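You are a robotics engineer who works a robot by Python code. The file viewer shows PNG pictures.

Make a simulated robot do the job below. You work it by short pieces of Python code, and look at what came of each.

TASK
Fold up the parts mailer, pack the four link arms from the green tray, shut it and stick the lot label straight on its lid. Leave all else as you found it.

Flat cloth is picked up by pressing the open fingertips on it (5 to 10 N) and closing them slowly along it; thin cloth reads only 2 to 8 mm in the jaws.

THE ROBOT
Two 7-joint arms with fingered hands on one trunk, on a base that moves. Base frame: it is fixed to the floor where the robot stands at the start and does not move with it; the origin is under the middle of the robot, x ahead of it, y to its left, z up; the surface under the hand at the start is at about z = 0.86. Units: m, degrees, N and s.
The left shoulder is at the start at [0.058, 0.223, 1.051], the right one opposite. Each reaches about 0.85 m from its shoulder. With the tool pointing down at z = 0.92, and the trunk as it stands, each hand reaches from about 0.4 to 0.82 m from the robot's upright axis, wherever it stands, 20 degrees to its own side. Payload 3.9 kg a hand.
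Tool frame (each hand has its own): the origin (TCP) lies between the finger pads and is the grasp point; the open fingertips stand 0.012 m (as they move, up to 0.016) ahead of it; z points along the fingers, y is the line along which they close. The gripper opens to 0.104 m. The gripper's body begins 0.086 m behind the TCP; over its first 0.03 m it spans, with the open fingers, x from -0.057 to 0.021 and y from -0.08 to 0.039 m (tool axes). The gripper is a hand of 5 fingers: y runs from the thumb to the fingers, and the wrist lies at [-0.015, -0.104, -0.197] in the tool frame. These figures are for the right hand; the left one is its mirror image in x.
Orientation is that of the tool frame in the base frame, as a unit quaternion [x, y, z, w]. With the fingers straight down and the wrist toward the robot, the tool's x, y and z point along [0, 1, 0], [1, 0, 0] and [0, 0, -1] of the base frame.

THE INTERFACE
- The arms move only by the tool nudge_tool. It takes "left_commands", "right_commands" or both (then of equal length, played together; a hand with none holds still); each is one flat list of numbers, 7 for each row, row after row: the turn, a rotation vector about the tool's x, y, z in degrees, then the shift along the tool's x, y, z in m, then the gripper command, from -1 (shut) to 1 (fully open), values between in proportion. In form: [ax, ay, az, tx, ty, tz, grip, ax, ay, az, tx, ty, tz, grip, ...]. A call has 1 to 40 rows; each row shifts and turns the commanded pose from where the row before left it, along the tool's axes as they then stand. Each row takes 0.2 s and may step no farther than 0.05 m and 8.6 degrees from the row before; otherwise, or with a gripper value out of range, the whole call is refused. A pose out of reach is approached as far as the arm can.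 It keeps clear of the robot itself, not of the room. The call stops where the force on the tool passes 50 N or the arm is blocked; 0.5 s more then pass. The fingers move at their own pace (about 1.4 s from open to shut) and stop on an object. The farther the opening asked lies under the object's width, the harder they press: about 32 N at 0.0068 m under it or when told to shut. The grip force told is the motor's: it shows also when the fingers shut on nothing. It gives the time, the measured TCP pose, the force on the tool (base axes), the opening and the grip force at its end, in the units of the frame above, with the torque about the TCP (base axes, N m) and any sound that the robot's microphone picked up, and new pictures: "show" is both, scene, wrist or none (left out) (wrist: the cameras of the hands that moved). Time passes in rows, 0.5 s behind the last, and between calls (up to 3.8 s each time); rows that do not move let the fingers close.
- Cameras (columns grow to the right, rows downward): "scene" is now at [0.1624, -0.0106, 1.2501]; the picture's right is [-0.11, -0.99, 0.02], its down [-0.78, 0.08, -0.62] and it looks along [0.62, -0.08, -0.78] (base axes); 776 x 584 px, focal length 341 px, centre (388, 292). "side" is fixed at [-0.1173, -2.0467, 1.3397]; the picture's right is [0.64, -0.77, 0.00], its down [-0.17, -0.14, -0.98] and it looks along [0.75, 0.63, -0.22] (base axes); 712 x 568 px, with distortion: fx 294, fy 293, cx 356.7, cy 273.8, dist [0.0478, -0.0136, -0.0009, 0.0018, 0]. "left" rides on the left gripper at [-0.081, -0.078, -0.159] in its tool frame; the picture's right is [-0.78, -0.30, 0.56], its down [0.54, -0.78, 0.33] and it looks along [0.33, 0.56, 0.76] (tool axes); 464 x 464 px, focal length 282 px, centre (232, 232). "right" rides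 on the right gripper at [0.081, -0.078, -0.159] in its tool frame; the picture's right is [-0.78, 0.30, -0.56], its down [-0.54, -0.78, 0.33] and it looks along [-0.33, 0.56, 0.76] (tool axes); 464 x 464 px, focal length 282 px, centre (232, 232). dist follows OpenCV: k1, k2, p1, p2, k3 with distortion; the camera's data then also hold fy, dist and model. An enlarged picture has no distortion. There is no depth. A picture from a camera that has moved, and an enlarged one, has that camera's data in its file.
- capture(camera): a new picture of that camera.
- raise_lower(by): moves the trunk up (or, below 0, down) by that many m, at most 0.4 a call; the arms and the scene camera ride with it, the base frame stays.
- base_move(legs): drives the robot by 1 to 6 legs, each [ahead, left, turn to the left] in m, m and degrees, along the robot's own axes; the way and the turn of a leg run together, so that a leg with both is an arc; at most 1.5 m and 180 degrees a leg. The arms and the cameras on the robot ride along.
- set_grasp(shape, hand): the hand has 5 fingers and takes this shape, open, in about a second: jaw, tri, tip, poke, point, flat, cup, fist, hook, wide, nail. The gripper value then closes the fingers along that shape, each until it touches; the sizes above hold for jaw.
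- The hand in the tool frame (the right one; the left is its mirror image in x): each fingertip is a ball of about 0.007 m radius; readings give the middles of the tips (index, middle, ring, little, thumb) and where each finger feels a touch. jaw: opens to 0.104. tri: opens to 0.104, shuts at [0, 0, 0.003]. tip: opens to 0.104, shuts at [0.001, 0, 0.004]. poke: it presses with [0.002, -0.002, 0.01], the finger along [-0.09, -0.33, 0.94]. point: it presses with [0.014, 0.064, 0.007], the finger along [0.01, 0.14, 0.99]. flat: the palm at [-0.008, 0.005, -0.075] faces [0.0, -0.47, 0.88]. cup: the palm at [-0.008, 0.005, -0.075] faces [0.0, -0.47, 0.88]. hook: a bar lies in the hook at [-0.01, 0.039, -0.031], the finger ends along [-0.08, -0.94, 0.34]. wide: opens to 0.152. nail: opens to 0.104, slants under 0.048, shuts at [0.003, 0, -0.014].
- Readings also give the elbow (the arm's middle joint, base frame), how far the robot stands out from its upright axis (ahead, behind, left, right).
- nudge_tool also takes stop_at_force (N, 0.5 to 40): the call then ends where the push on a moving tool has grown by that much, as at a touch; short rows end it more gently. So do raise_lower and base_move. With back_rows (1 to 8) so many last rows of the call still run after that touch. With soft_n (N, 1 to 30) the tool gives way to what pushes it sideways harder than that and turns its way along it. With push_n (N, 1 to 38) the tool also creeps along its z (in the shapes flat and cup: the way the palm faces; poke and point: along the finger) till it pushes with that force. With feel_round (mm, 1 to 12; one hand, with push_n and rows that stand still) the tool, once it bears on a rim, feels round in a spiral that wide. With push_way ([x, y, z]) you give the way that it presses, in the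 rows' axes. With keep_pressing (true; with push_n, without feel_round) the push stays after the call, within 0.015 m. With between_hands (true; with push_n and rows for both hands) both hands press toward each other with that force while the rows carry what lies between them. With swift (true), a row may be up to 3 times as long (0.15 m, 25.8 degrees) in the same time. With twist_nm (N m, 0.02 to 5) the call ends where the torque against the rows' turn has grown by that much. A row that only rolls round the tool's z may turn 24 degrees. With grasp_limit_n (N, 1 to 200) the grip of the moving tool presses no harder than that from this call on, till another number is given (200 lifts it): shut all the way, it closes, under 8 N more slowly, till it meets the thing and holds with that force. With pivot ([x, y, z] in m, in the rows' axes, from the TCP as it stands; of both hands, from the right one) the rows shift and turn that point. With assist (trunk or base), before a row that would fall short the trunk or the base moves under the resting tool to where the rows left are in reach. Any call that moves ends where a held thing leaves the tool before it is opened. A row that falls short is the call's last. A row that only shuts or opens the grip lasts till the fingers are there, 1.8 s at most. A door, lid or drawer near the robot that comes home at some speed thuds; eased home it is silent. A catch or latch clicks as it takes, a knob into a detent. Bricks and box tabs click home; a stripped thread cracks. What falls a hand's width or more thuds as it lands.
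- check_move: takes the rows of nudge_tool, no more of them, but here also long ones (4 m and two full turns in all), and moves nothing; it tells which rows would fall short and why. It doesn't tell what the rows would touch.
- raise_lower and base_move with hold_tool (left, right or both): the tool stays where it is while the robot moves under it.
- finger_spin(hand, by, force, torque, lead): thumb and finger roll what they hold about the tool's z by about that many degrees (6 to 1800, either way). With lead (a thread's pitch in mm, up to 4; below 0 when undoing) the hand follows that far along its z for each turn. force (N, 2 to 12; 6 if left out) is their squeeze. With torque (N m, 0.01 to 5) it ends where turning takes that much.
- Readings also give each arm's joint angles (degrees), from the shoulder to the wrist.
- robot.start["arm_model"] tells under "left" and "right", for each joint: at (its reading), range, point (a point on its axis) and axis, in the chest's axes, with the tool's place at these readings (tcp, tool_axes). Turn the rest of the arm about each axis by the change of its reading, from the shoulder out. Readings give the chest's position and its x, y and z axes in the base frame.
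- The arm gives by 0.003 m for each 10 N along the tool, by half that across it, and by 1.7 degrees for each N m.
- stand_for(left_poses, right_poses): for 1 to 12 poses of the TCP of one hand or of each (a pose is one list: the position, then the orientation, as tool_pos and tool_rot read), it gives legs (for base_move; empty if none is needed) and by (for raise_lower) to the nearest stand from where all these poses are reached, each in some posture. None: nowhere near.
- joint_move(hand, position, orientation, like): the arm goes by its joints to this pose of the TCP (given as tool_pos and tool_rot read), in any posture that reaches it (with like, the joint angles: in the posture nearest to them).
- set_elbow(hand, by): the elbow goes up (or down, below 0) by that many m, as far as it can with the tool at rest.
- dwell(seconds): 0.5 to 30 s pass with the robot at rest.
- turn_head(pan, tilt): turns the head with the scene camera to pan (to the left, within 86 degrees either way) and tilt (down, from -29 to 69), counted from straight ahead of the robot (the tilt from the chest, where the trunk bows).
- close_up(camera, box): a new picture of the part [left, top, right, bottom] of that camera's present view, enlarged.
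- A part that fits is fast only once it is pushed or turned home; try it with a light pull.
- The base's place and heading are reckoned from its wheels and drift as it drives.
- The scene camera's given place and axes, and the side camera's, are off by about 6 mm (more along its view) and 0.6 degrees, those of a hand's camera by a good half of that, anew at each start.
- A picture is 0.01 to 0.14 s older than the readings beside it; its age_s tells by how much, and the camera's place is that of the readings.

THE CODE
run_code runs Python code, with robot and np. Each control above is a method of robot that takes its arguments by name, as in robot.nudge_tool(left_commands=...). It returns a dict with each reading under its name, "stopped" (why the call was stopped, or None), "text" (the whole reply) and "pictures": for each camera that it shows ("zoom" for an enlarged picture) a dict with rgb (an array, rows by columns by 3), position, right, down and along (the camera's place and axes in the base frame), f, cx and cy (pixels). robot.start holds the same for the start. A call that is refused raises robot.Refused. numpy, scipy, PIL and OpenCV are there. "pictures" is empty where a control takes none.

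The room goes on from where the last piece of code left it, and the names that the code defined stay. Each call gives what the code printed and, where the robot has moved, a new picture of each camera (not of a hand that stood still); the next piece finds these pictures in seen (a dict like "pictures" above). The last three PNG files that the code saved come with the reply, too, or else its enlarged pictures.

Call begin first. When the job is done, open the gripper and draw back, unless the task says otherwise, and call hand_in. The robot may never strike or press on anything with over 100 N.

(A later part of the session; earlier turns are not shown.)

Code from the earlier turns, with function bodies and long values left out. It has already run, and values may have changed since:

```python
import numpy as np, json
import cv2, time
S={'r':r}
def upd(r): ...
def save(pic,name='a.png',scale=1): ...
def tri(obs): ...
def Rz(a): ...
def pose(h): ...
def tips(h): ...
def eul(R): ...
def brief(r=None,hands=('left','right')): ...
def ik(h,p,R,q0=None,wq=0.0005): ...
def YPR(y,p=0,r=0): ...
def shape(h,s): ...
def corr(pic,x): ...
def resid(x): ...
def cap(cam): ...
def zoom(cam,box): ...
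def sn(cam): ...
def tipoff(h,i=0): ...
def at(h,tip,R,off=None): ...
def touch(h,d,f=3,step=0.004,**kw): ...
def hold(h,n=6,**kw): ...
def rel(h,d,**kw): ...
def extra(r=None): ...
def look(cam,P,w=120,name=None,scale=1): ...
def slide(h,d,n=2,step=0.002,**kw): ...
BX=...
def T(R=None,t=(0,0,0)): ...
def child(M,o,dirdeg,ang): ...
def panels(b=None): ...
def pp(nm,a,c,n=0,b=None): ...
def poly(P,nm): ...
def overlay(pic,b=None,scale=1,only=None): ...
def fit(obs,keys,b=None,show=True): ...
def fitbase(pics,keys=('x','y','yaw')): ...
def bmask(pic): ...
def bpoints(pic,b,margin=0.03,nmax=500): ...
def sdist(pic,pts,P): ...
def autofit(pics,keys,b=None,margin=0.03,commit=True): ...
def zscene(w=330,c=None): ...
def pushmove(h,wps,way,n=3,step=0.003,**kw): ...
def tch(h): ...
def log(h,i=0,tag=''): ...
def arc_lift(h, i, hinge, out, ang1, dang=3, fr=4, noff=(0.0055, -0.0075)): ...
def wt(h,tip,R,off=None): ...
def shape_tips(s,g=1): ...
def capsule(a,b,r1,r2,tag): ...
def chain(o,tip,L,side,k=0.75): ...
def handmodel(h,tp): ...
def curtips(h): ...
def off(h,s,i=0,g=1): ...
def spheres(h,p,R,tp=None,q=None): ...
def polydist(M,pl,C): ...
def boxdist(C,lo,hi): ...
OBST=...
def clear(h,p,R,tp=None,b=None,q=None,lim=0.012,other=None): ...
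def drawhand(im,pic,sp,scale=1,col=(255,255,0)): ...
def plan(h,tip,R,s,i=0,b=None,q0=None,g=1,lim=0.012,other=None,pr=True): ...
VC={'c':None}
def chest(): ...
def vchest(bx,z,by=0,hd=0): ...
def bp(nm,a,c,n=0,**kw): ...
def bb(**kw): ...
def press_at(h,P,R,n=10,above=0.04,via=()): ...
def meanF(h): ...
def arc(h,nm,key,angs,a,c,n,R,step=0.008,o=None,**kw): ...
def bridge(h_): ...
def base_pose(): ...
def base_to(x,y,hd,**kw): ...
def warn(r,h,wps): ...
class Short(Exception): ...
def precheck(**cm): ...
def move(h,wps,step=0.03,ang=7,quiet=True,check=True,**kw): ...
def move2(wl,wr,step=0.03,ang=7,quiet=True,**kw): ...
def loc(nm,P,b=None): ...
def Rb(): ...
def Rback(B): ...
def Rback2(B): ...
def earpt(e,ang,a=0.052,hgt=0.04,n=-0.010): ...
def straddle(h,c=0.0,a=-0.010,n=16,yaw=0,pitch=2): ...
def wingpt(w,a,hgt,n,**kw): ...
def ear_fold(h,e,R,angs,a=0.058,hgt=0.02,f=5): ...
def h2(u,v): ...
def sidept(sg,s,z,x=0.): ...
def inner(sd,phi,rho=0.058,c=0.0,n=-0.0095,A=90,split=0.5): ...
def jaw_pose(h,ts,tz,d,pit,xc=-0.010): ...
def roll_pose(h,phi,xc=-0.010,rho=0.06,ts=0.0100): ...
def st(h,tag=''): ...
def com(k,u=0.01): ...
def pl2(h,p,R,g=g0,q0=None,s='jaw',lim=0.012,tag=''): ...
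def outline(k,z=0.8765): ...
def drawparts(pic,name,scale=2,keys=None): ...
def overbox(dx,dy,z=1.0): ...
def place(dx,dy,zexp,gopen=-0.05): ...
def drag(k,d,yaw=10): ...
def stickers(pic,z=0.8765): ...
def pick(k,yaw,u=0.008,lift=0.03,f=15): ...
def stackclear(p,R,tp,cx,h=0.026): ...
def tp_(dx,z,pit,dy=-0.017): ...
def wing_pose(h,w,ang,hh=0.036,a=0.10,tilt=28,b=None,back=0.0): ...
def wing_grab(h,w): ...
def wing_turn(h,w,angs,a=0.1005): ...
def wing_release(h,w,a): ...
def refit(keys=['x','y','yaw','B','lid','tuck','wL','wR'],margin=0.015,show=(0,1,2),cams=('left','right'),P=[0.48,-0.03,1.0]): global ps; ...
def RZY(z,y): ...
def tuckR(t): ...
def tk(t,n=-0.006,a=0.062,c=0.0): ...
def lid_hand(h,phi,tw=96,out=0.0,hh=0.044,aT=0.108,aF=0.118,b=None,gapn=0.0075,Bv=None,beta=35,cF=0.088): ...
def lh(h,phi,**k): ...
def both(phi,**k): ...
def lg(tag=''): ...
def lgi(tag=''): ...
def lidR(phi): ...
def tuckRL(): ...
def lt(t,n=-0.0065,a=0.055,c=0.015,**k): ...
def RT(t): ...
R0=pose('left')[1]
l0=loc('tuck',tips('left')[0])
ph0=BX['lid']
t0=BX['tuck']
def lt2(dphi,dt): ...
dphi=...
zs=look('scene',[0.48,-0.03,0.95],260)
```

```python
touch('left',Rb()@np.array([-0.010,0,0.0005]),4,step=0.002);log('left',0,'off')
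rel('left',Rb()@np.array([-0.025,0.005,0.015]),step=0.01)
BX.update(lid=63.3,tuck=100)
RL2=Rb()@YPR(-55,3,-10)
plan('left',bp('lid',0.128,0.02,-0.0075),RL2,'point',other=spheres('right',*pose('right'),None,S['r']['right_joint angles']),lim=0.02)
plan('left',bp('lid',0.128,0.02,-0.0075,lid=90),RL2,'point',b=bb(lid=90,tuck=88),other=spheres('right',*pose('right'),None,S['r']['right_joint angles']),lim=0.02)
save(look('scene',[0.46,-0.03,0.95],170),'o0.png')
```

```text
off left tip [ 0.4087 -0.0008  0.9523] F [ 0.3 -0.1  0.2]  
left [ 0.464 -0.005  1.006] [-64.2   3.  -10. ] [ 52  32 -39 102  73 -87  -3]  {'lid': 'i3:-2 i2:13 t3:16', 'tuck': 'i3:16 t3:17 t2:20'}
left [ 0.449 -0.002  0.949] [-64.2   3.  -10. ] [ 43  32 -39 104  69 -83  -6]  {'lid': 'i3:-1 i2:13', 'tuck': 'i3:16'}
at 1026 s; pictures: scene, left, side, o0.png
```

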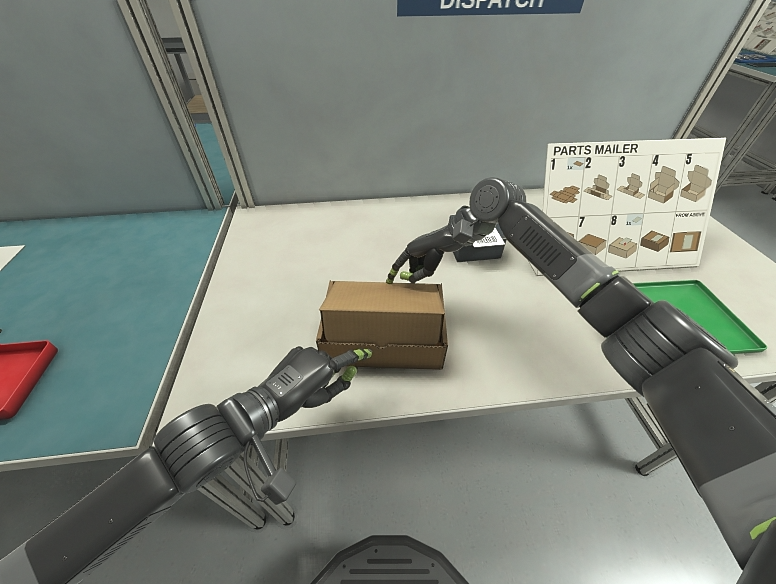

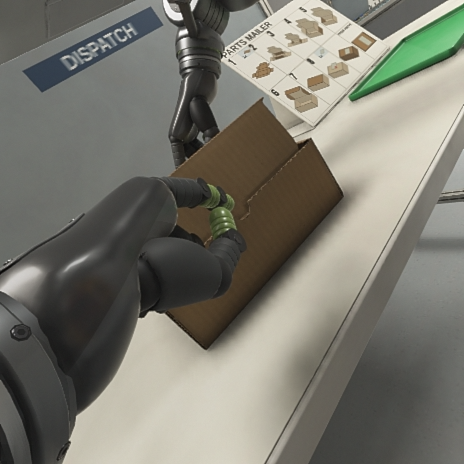

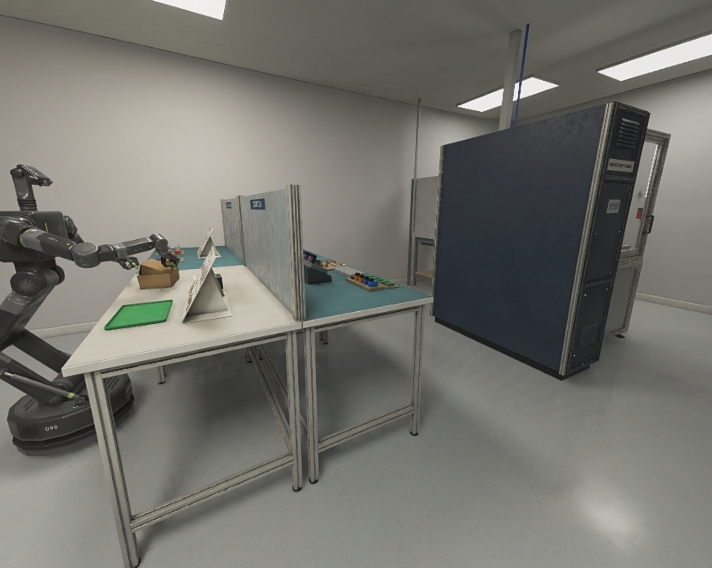

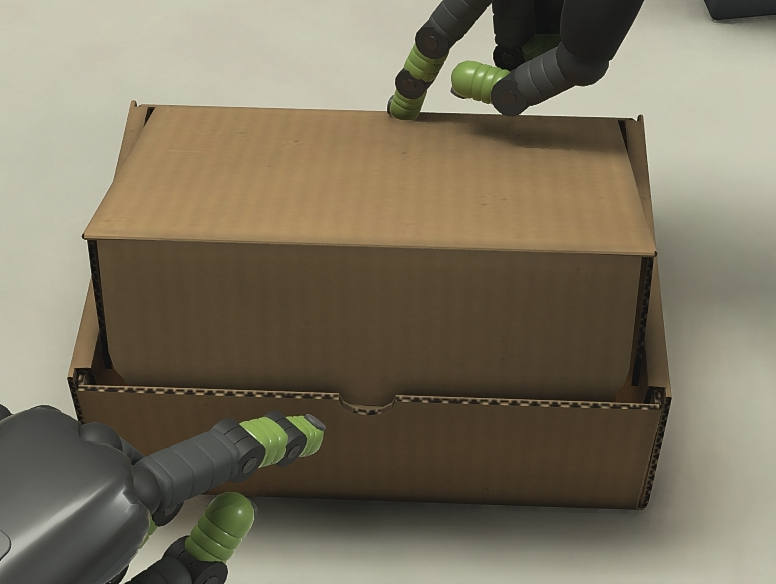

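```python
move('left',[at('left',(0.385,0.04,1.03),Rb()@YPR(-50,-15,-5)),at('left',bp('lid',0.128,0.01,-0.04),RL2),at('left',bp('lid',0.128,0.01,-0.014),RL2)],step=0.02)
def ll(phi): return at('left',bp('lid',0.128,0.01,-0.007,lid=phi),RL2)
r=move('left',[ll(65),ll(69)],step=0.003,stop_at_force=7);log('left',0,69);extra(r)
rel('right',[0,0,0.008],step=0.003);rel('right',[0.0,-0.05,0.05],step=0.02)
for phi in(76,82,86):
    r=move('left',[ll(phi-3),ll(phi)],step=0.003,stop_at_force=7);log('left',0,phi);print([l for l in r['text'].split('\n') if 'heard' in l])
    if r['stopped']: break
save(look('scene',[0.48,-0.03,0.93],170),'o0.png');save(zoom('side',[130,250,180,295]),'side.png')
```

```text
69 left tip [ 0.458  -0.0145  0.9943] F [ 0.8 -0.9  0.1]  c0:[-1.1  0.5 -5.3] 
  > left_touch: [[-0.0143, 0.0638, 0.0051], -, -, -, -]
  > right_still pressing with: 18
  > right_touch: [[0.0158, 0.067, 0.0037], -, -, -, -]
  !! right off target by 0.006 None
76 left tip [ 0.4515 -0.0132  0.9788] F [0.4 0.3 2.1]  c0:[-1.6  0.5 -4.8] 
[]
82 left tip [ 0.4476 -0.0115  0.9643] F [ 1.3 -0.1  1.1]  c0:[-0.3  0.5 -5.5] 
[]
86 left tip [ 0.45   -0.0132  0.9602] F [0.5 0.4 2.5]  c0:[-0.4 -1.1 -5.8] 
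[]
at 1040 s; pictures: scene, right, left, side, o0.png, side.png
```

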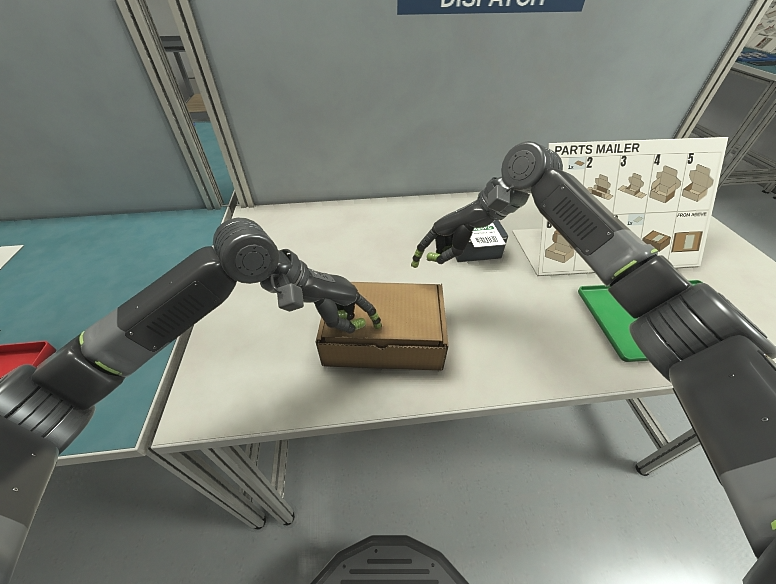

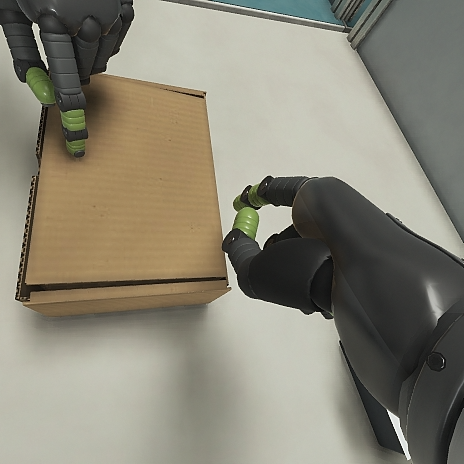

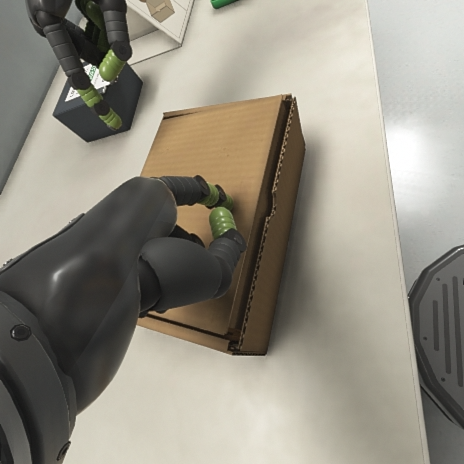

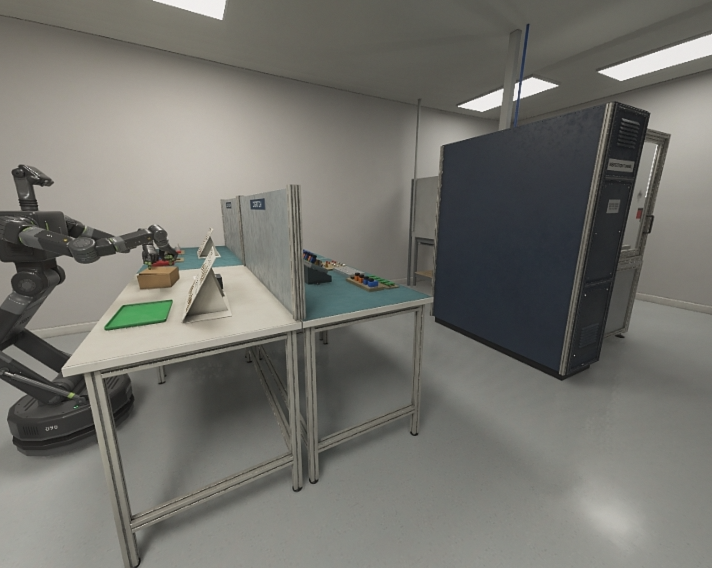

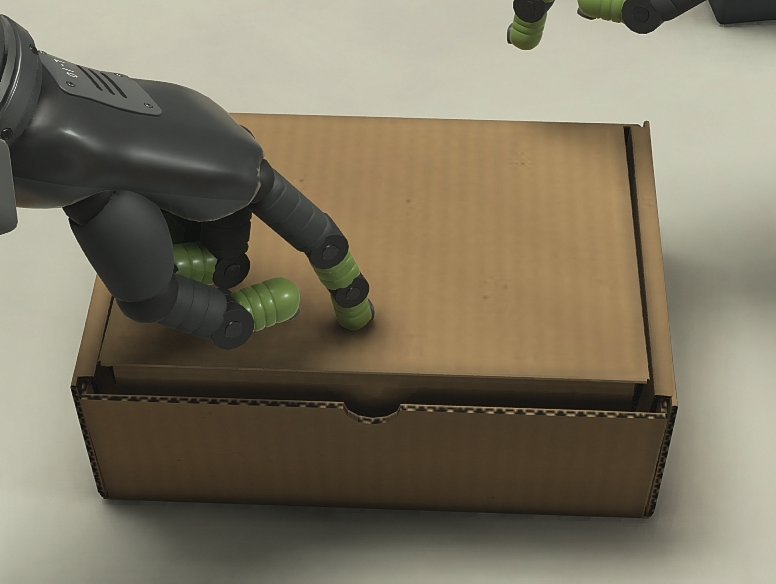

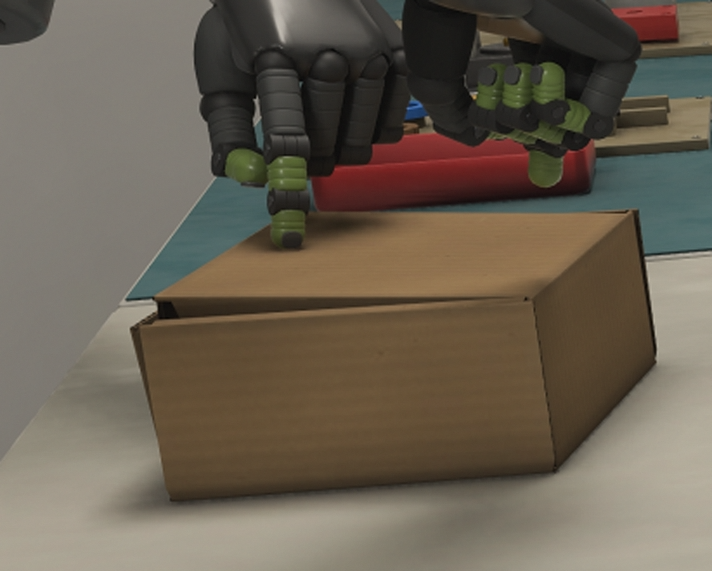

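```python
def heard(r): 
    h=[l for l in r['text'].split('\n') if 'heard' in l]
    if h: print(h)
for k in range(4):
    r=touch('left',[0,0,-0.005],5,step=0.002);log('left',0,k);heard(r)
    if r['stopped']: break
save(zoom('side',[130,250,180,295]),'side0.png')
r=rel('left',[0,0,0.012],step=0.002);log('left',0,'up');heard(r)
r=rel('left',[-0.01,0.08,0.07],step=0.02);upd(robot.dwell(seconds=2))
save(look('scene',[0.48,-0.03,0.93],170),'o0.png');save(zoom('side',[130,250,180,295]),'side.png')
```

```text
0 left tip [ 0.4478 -0.0148  0.9552] F [ 1.1 -0.2  1.3]  c0:[ 0.3  0.6 -7.6] 
1 left tip [ 0.4485 -0.0155  0.9501] F [-0.8 -0.1  1.1]  c0:[ 3.7 -2.1 -7. ] 
2 left tip [ 0.4481 -0.0128  0.9462] F [-0.4 -0.1  3.3]  c0:[ 3.7 -2.9 -5.5] 
3 left tip [ 0.448  -0.0114  0.9466] F [-0.1 -0.5  1.7]  c0:[ 3.1 -3.1 -6.4] stopped in row 3 (left hand): the force on the tool changed 
up left tip [ 0.4483 -0.0133  0.9563] F [-0.8  0.3 -0.2]
at 1049 s; pictures: scene, left, side, side0.png, o0.png, side.png
```

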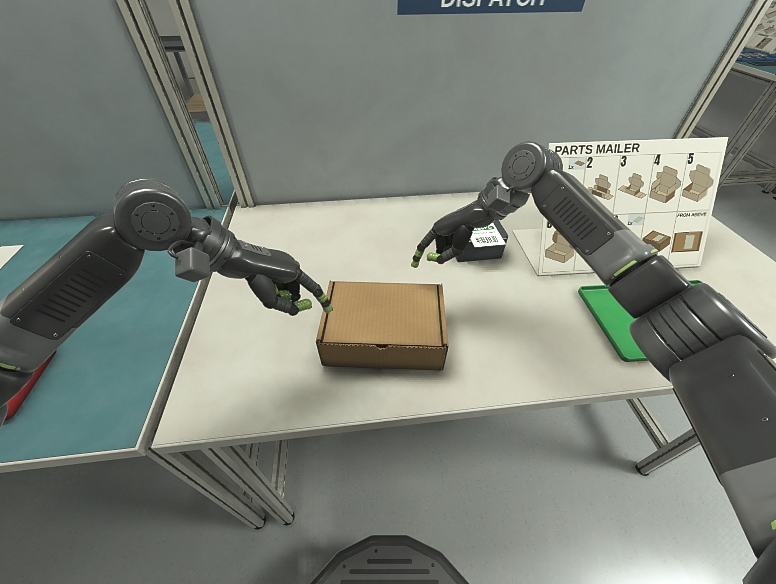

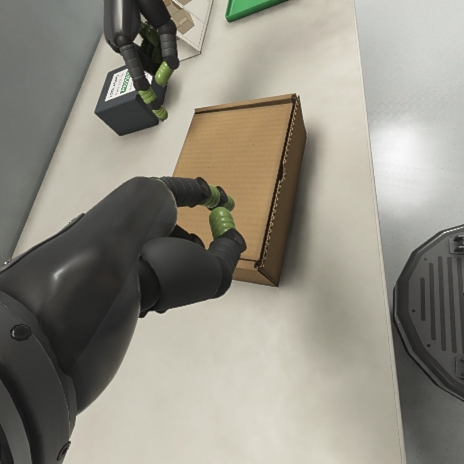

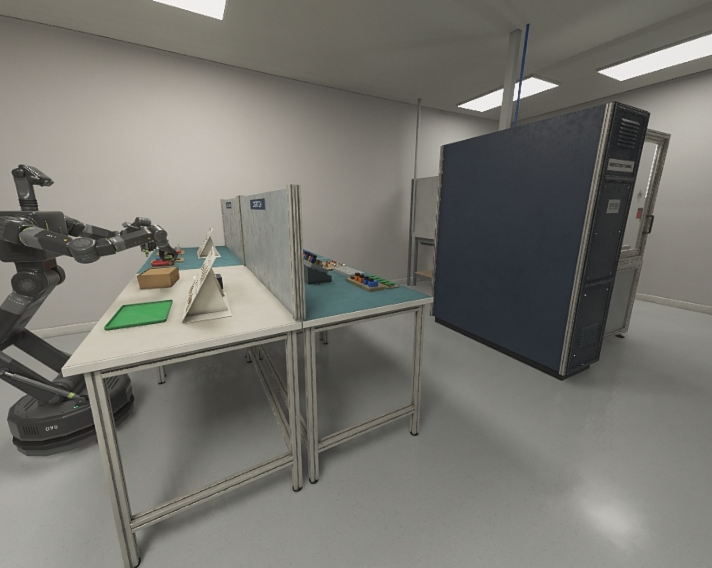

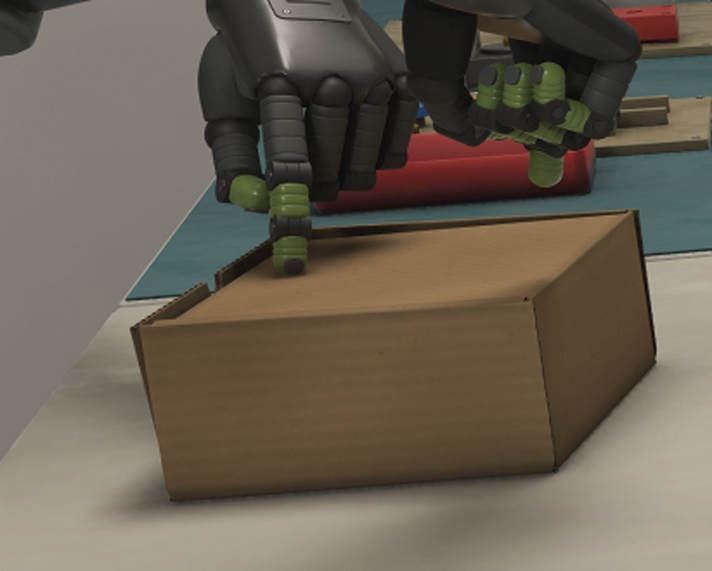

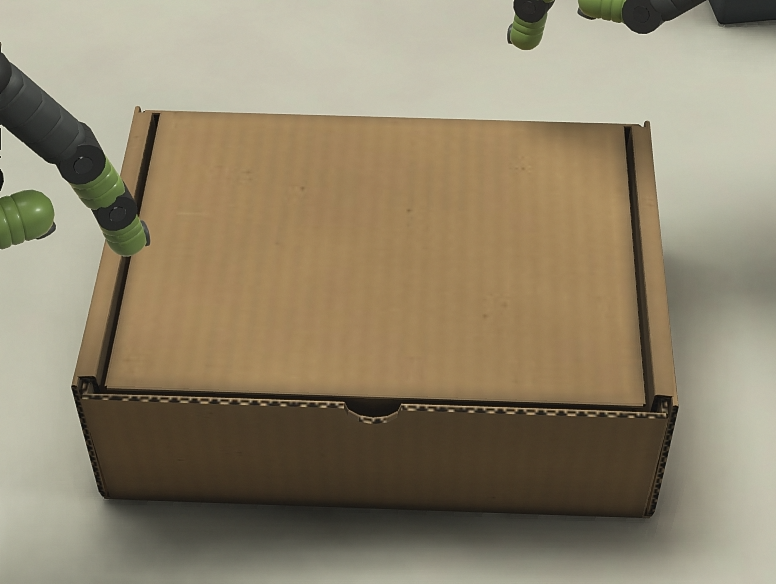

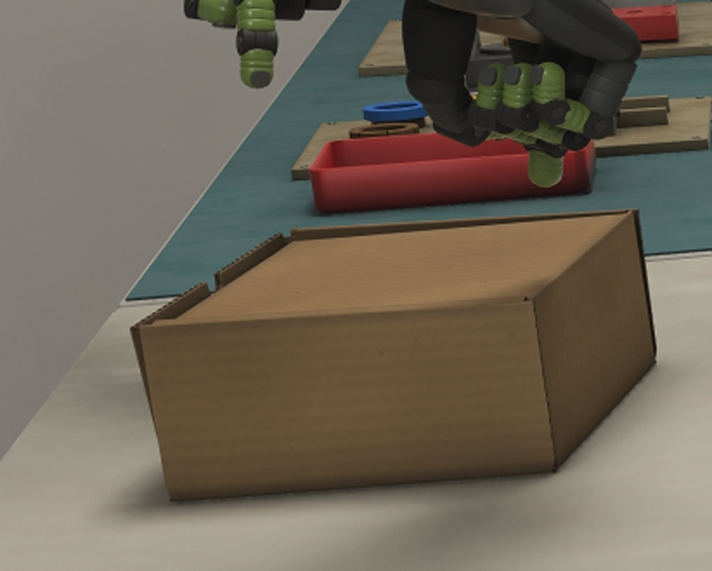

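```python
BX.update(lid=91.5,B=90.5,tuck=88,F=85.5)
move('right',[((0.58,-0.36,1.05),YPR(10,-10))],step=0.025);shape('right','jaw')
move('left',[((0.40,0.22,1.06),YPR(-25))],step=0.03)
upd(robot.turn_head(pan=-22,tilt=35))
zL=look('scene',[0.76,-0.305,0.92],75);save(zL,'lab1.png',1.3)
zC=look('scene',[0.64,-0.78,0.92],70);save(zC,'card.png',1.3)
zR=look('right',[0.76,-0.305,0.92],150);save(zR,'lab2.png',2)
```

```text
at 1058 s; pictures: scene, right, left, side, lab1.png, card.png, lab2.png
```

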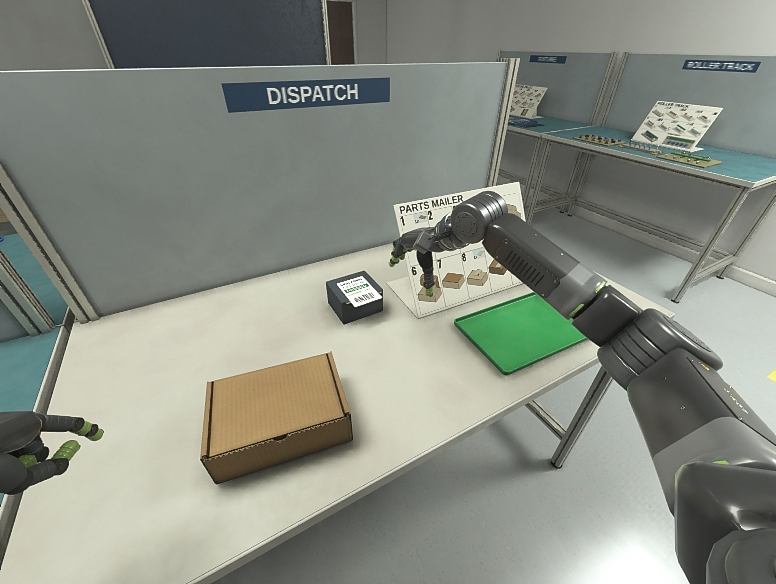

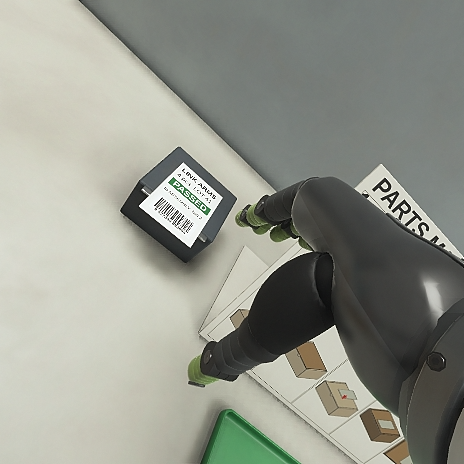

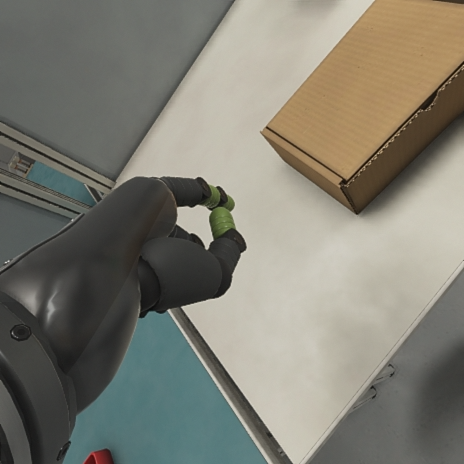

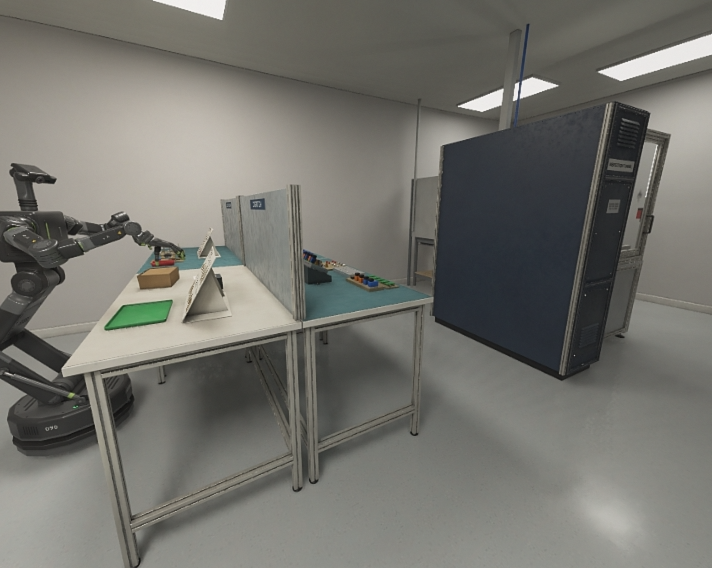

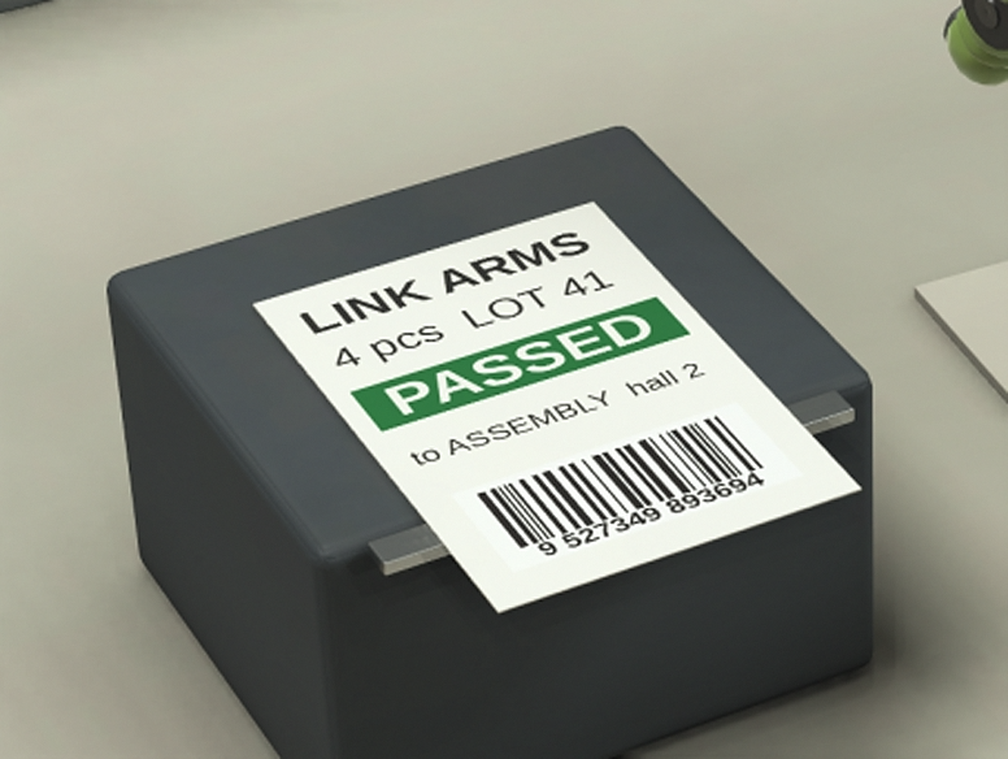

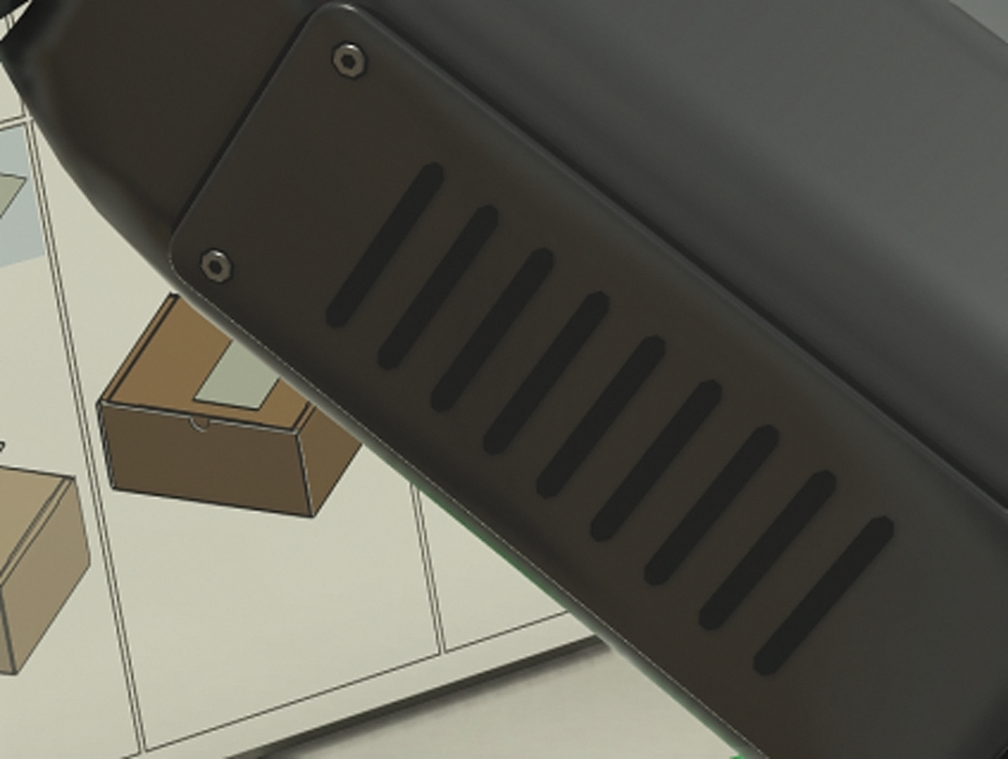

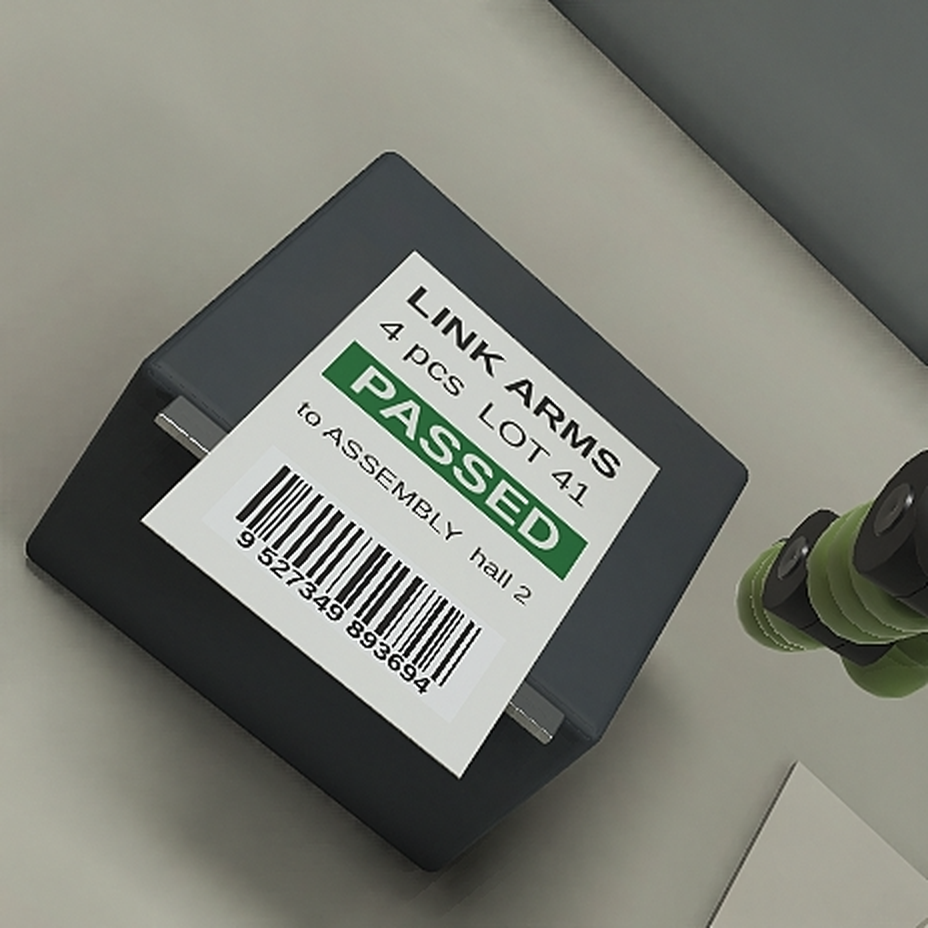

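```python
def us(pts,s): return [((u+0.5)/s-0.5,(v+0.5)/s-0.5) for u,v in pts]
cL=us([(253,303),(595,201),(861,490),(499,613)],1.3);cR=us([(415,251),(659,467),(460,779),(141,521)],2)
for a,b in zip(cL,cR): print(tri([(zL,*a),(zR,*b)]))
move('right',[((0.66,-0.23,1.04),YPR(-25,-5))],step=0.025)
zR2=look('right',[0.76,-0.305,0.92],170);save(zR2,'lab2.png',2)
zC=look('scene',[0.64,-0.78,0.92],70);save(zC,'card.png',1.3)
```

```text
(array([ 0.788 , -0.2644,  0.9352]), [0.0003168480789163696, 0.0003168480789163231])
(array([ 0.7872, -0.34  ,  0.9365]), [0.00043050695092402327, 0.0004305069509241232])
(array([ 0.676 , -0.3429,  0.9334]), [9.396497009518047e-05, 9.396497009516728e-05])
(array([ 0.6737, -0.2662,  0.9346]), [0.0003178602877071318, 0.0003178602877067735])
at 1062 s; pictures: scene, right, side, lab2.png, card.png
```

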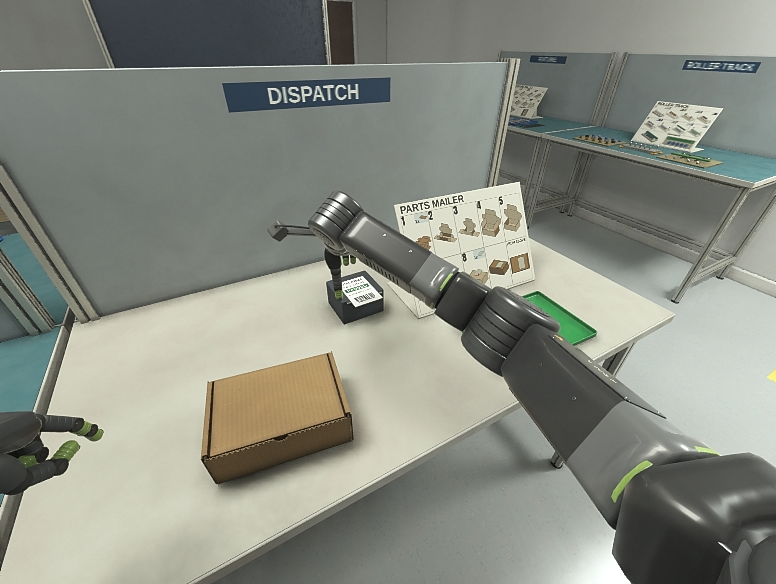

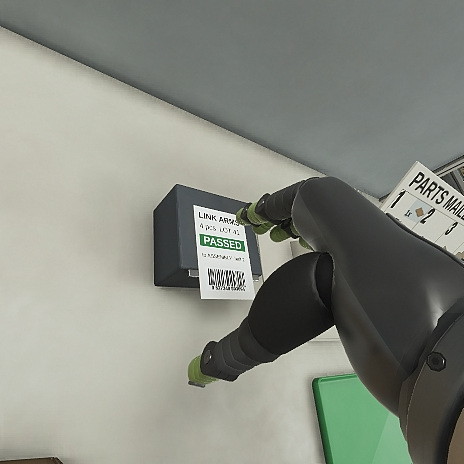

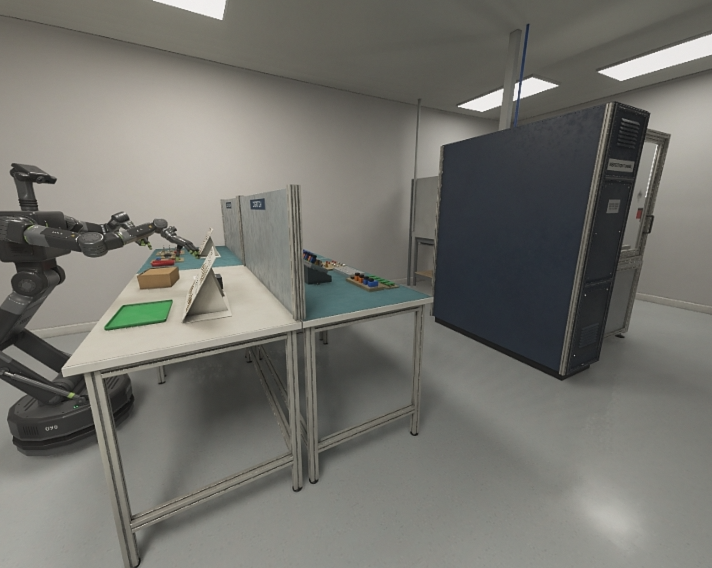

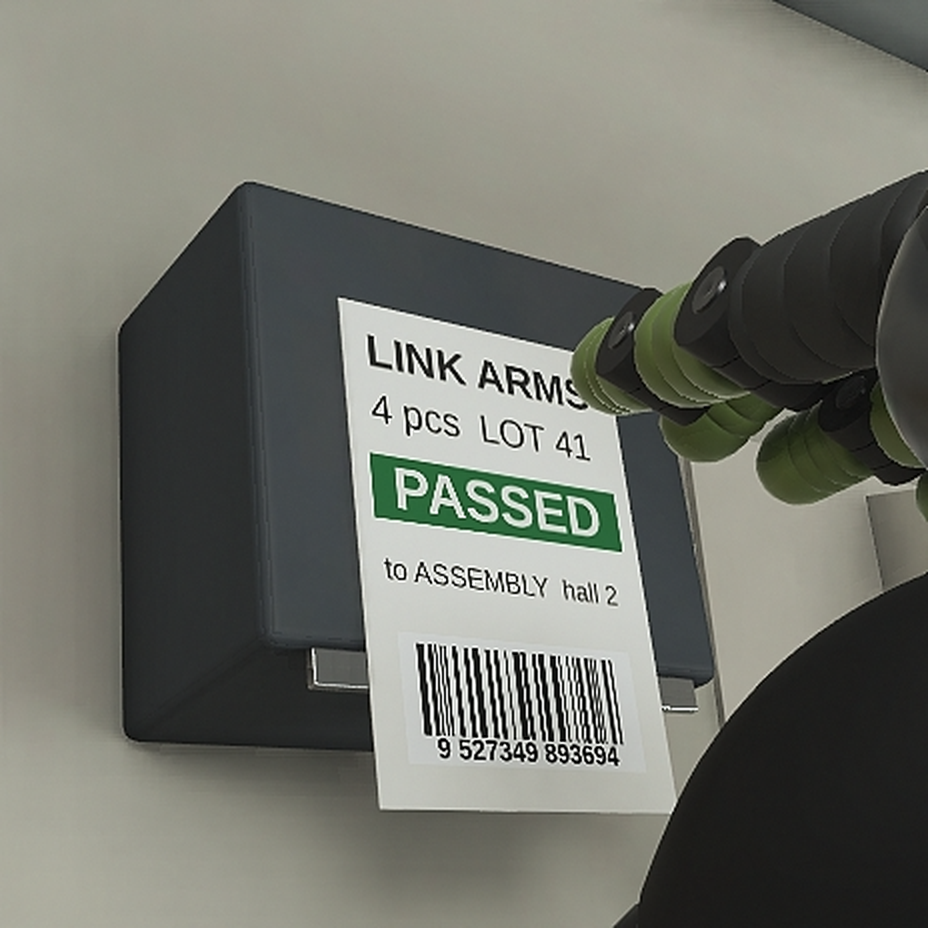

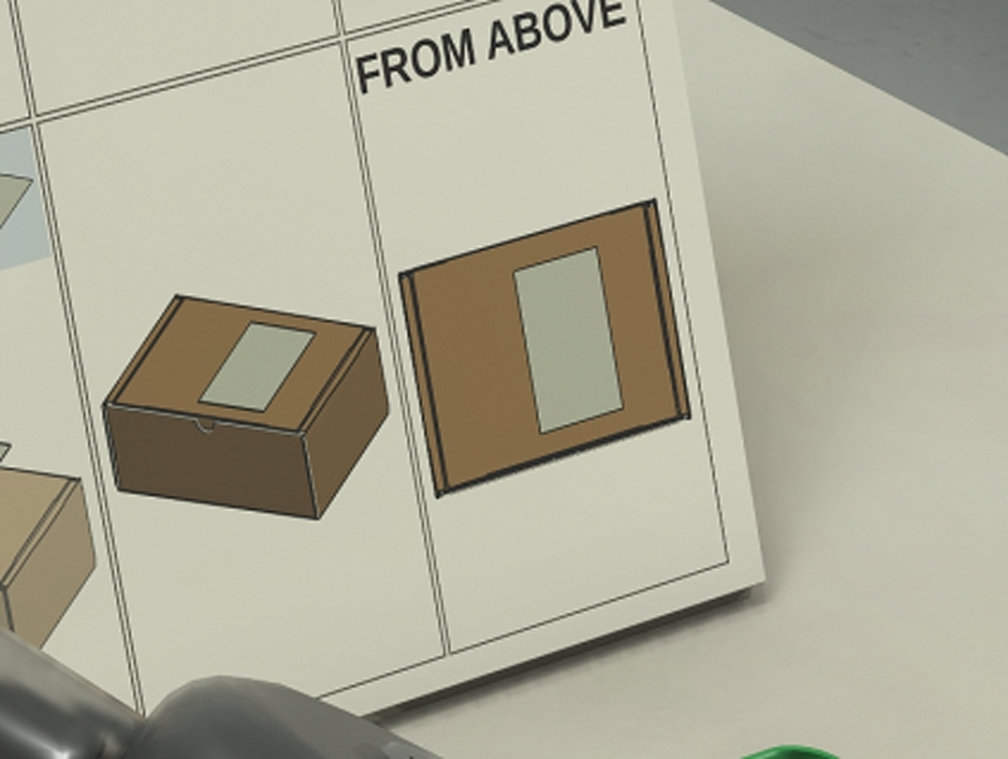

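```python
c3=us([(338,296),None or (0,0),(0,0),(380,809)],2)
for k in(0,3): print(tri([(zL,*cL[k]),(zR,*cR[k]),(zR2,*c3[k])]),tri([(zR,*cR[k]),(zR2,*c3[k])]))
# bar front-left top corner, block front-left top corner, block bottom front-left
print('bar',tri([(zL,*us([(384,567)],1.3)[0]),(zR,*us([(156,415)],2)[0]),(zR2,*us([(312,685)],2)[0])]))
print('blk top FL',tri([(zL,*us([(320,557)],1.3)[0]),(zR,*us([(147,365)],2)[0]),(zR2,*us([(268,640)],2)[0])]))
print('blk bot FL',tri([(zR,*us([(27,556)],2)[0]),(zR2,*us([(128,740)],2)[0])]))
print('blk top BL',tri([(zL,*us([(112,277)],1.3)[0]),(zR,*us([(390,153)],2)[0]),(zR2,*us([(247,183)],2)[0])]))
print('blk top FR',tri([(zL,*us([(869,380)],1.3)[0]),(zR,*us([(598,738)],2)[0])]))
Hm=cv2.getPerspectiveTransform(np.float32([(399,272),(655,199),(690,418),(437,497)]),np.float32([(0.078,0.118),(0.078,-0.118),(-0.078,-0.118),(-0.078,0.118)]))
print(cv2.perspectiveTransform(np.float32([[(514,271),(597,247),(623,408),(540,434)]]),Hm))
```

```text
(array([ 0.7885, -0.2645,  0.9349]), [0.0003837891459143728, 0.0002850796653672052, 0.0001104933241528937]) (array([ 0.7884, -0.2643,  0.9352]), [3.45563434200896e-05, 3.455634341986067e-05])
(array([ 0.6735, -0.2663,  0.9349]), [0.00040535809567302764, 0.0002962572381932701, 0.00027286966462551166]) (array([ 0.6734, -0.2662,  0.9354]), [6.331865266410677e-05, 6.33186526641048e-05])
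bar (array([ 0.6976, -0.2537,  0.9336]), [0.000315738128262212, 0.0002497177740129167, 0.000244777234547143])
blk top FL (array([ 0.7066, -0.245 ,  0.9331]), [0.00027666211511361, 0.0002949200045196883, 0.00018776401314409783])
blk bot FL (array([ 0.7066, -0.2455,  0.8609]), [0.00015312474884737133, 0.00015312474884733845])
blk top BL (array([ 0.8133, -0.2437,  0.9331]), [0.00034724420771262187, 0.00033831316457980613, 0.0004907476414292182])
blk top FR (array([ 0.7111, -0.3633,  0.9306]), [0.00042824264514973426, 0.0004282426451499131])
[[[ 0.0568  0.0183]
  [ 0.0569 -0.0587]
  [-0.057  -0.0586]
  [-0.0573  0.0191]]]
at 1062 s; pictures: none, as the robot has not moved
```

```python
OBST['holder']=([0.7066,-0.365,0.86],[0.815,-0.244,0.934]);OBST['bar']=([0.6976,-0.356,0.930],[0.707,-0.253,0.934])
BX.update(wL=88.5,wR=88.5)
LY=1.0;Lf=np.array([0.6745,-0.3045,0.935])
def lab_grab(pitch=-64,d=0.0125,dz=0.0):
    R=YPR(LY,pitch);P=Lf+Rz(LY)@np.array([d,0,dz]);return P-R@np.array([-0.001,0,0.0035]),R
def lab_place(tilt=17):
    R=Rb()@YPR(0,-90+tilt);far=bp('base',0.0575,-0.02,0)*[1,1,0]+[0,0,0.945]
    return far-R@np.array([-0.001,0,0.0035+0.1025]),R
for st_ in[None,(-0.005,1.15,0.0,-10),(0.0,1.12,-0.03,-5)]:
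    if st_: vchest(*st_)
    else: VC['c']=None
    print(st_)
    for nm,(p,R),g in(('grab',lab_grab(),-0.4),('grab shut',lab_grab(),-1),('place',lab_place(),-1)):
        q,ep,er=ik('right',p,R,[30,25,-30,70,40,-30,20]);print(nm,p.round(3),q.round().astype(int),round(ep,3),round(er),clear('right',p,R,shape_tips('tri',g),None,q,0.02))
VC['c']=None
```

```text
None
grab [ 0.684 -0.303  0.937] [ 36  18 -23  55  27  17   1] 0.0 0 {'holder': 'm3:16 i3:16', 'bar': 'i3:14 m3:14 t3:19'}
grab shut [ 0.684 -0.303  0.937] [ 36  18 -23  55  27  17   1] 0.0 0 {'holder': 'm3:10 i3:11 t3:16', 'bar': 'm3:3 i3:3 t3:7'}
place [ 0.452 -0.042  0.976] [-15 -22 -21 103  18  22 -47] 0.0 0 {'F': 't2:8 t1:11 t3:17', 'lid': 't2:10 t3:11', 'tuck': 't2:12 t3:15'}
(-0.005, 1.15, 0.0, -10)
grab [ 0.684 -0.303  0.937] [ 36  12 -15  73  19  -1   0] 0.0 0 {'table': 'fore:4', 'holder': 'm3:16 i3:16', 'bar': 'i3:14 m3:14 t3:19'}
grab shut [ 0.684 -0.303  0.937] [ 36  12 -15  73  19  -1   0] 0.0 0 {'table': 'fore:4', 'holder': 'm3:10 i3:11 t3:16', 'bar': 'm3:3 i3:3 t3:7'}
place [ 0.452 -0.042  0.976] [   0   -8  -44  113 -100  -36   75] 0.0 0 {'F': 't2:8 t1:11 t3:17', 'lid': 't2:10 t3:11', 'tuck': 't2:12 t3:15'}
(0.0, 1.12, -0.03, -5)
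grab [ 0.684 -0.303  0.937] [ 32  10  -7  88  10 -11   3] 0.0 0 {'table': 'fore:-24', 'holder': 'm3:16 i3:16', 'bar': 'i3:14 m3:14 t3:19'}
grab shut [ 0.684 -0.303  0.937] [ 32  10  -7  88  10 -11   3] 0.0 0 {'table': 'fore:-24', 'holder': 'm3:10 i3:11 t3:16', 'bar': 'm3:3 i3:3 t3:7'}
place [ 0.452 -0.042  0.976] [  4  -8 -49 117 -95 -46  65] 0.0 0 {'F': 't2:8 t1:11 t3:17', 'lid': 't2:10 t3:11', 'tuck': 't2:12 t3:15'}
at 1062 s; pictures: none, as the robot has not moved
```

```python
move('right',[((0.60,-0.30,1.07),YPR(0,-25))],step=0.025);shape('right','tri')
p,R=lab_grab();p1=p+[-0.06,0,0.11]
q,_,_=ik('right',p1,R,[36,18,-23,55,27,17,1]);print(q.round())
try:
    move('right',[(p1,R,-0.35)],step=0.02,ang=5)
except Short as e: print(e)
brief()
```

```text
[ 25.  18.  -8.  89.  21. -10.   1.]
t 1069.8 stopped: None
  left p [0.3996 0.2205 1.0583] ypr [-24.8  -0.1   0.2] F [-0.4  0.2  0. ] T [ 0.    0.02 -0.01] w 0.0 ff 0.1 J [ 49  70 -36 135  67 -80  38]
  right p [ 0.6237 -0.3028  1.0486] ypr [  1.6 -64.2  -0.7] F [-0.5  0.5  0.4] T [ 0.03  0.03 -0.02] w 0.0303 ff 0.1 J [ 27  27 -19  89 -29 -10  60]
at 1070 s; pictures: scene, right, side
```

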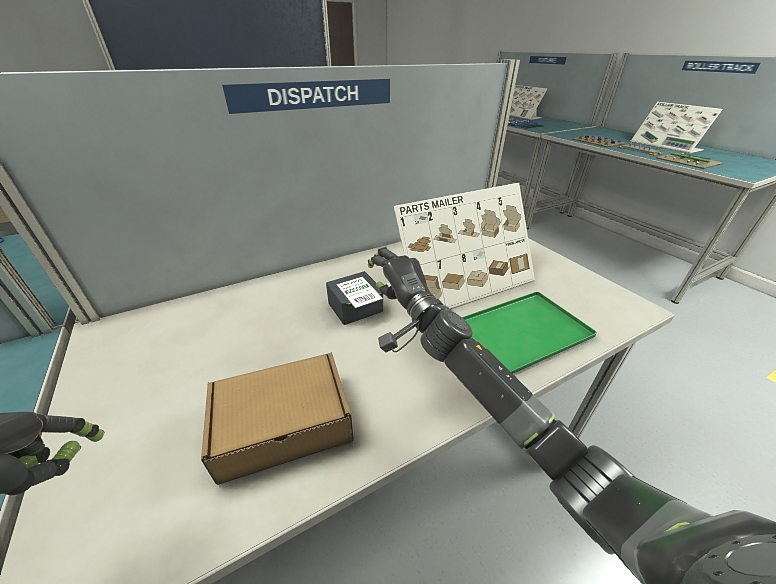

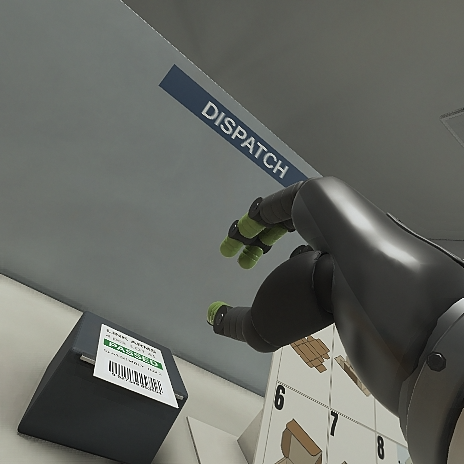

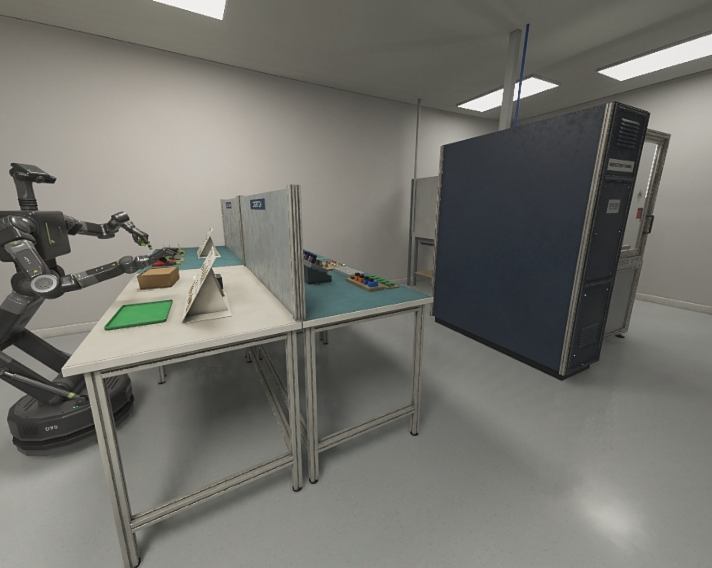

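```python
def armclear(h):
    p_,R_=pose(h);return clear(h,p_,R_,None,None,np.array(S['r'][h+'_joint angles']),0.03)
p,R=lab_grab()
for dx,dz in((-0.045,0.06),(-0.04,0.025),(-0.04,0.0)):
    r=move('right',[(p+[dx,0,dz],R)],step=0.012,stop_at_force=5);print(np.round(S['r']['right_joint angles']),pose('right')[0],eul(pose('right')[1]),armclear('right'),r['stopped'])
    if r['stopped']: break
zq=look('right',p,200);save(zq,'lab2.png',2);save(zoom('side',[90,220,230,325]),'side.png')
```

```text
[ 26.  18. -12.  79. -35.   0.  57.] [ 0.6402 -0.3033  0.9957] [  0.  -63.8   1. ] {} None
[ 25.  12.  -6.  72. -37.   8.  51.] [ 0.6444 -0.3032  0.9611] [  1.6 -63.9  -0.7] {} None
[ 25.   9.  -1.  68. -38.  14.  47.] [ 0.6434 -0.3041  0.9356] [  1.  -64.3   0.1] {'table': 'wrist:27 fore:28'} None
at 1076 s; pictures: scene, right, side, lab2.png, side.png
```

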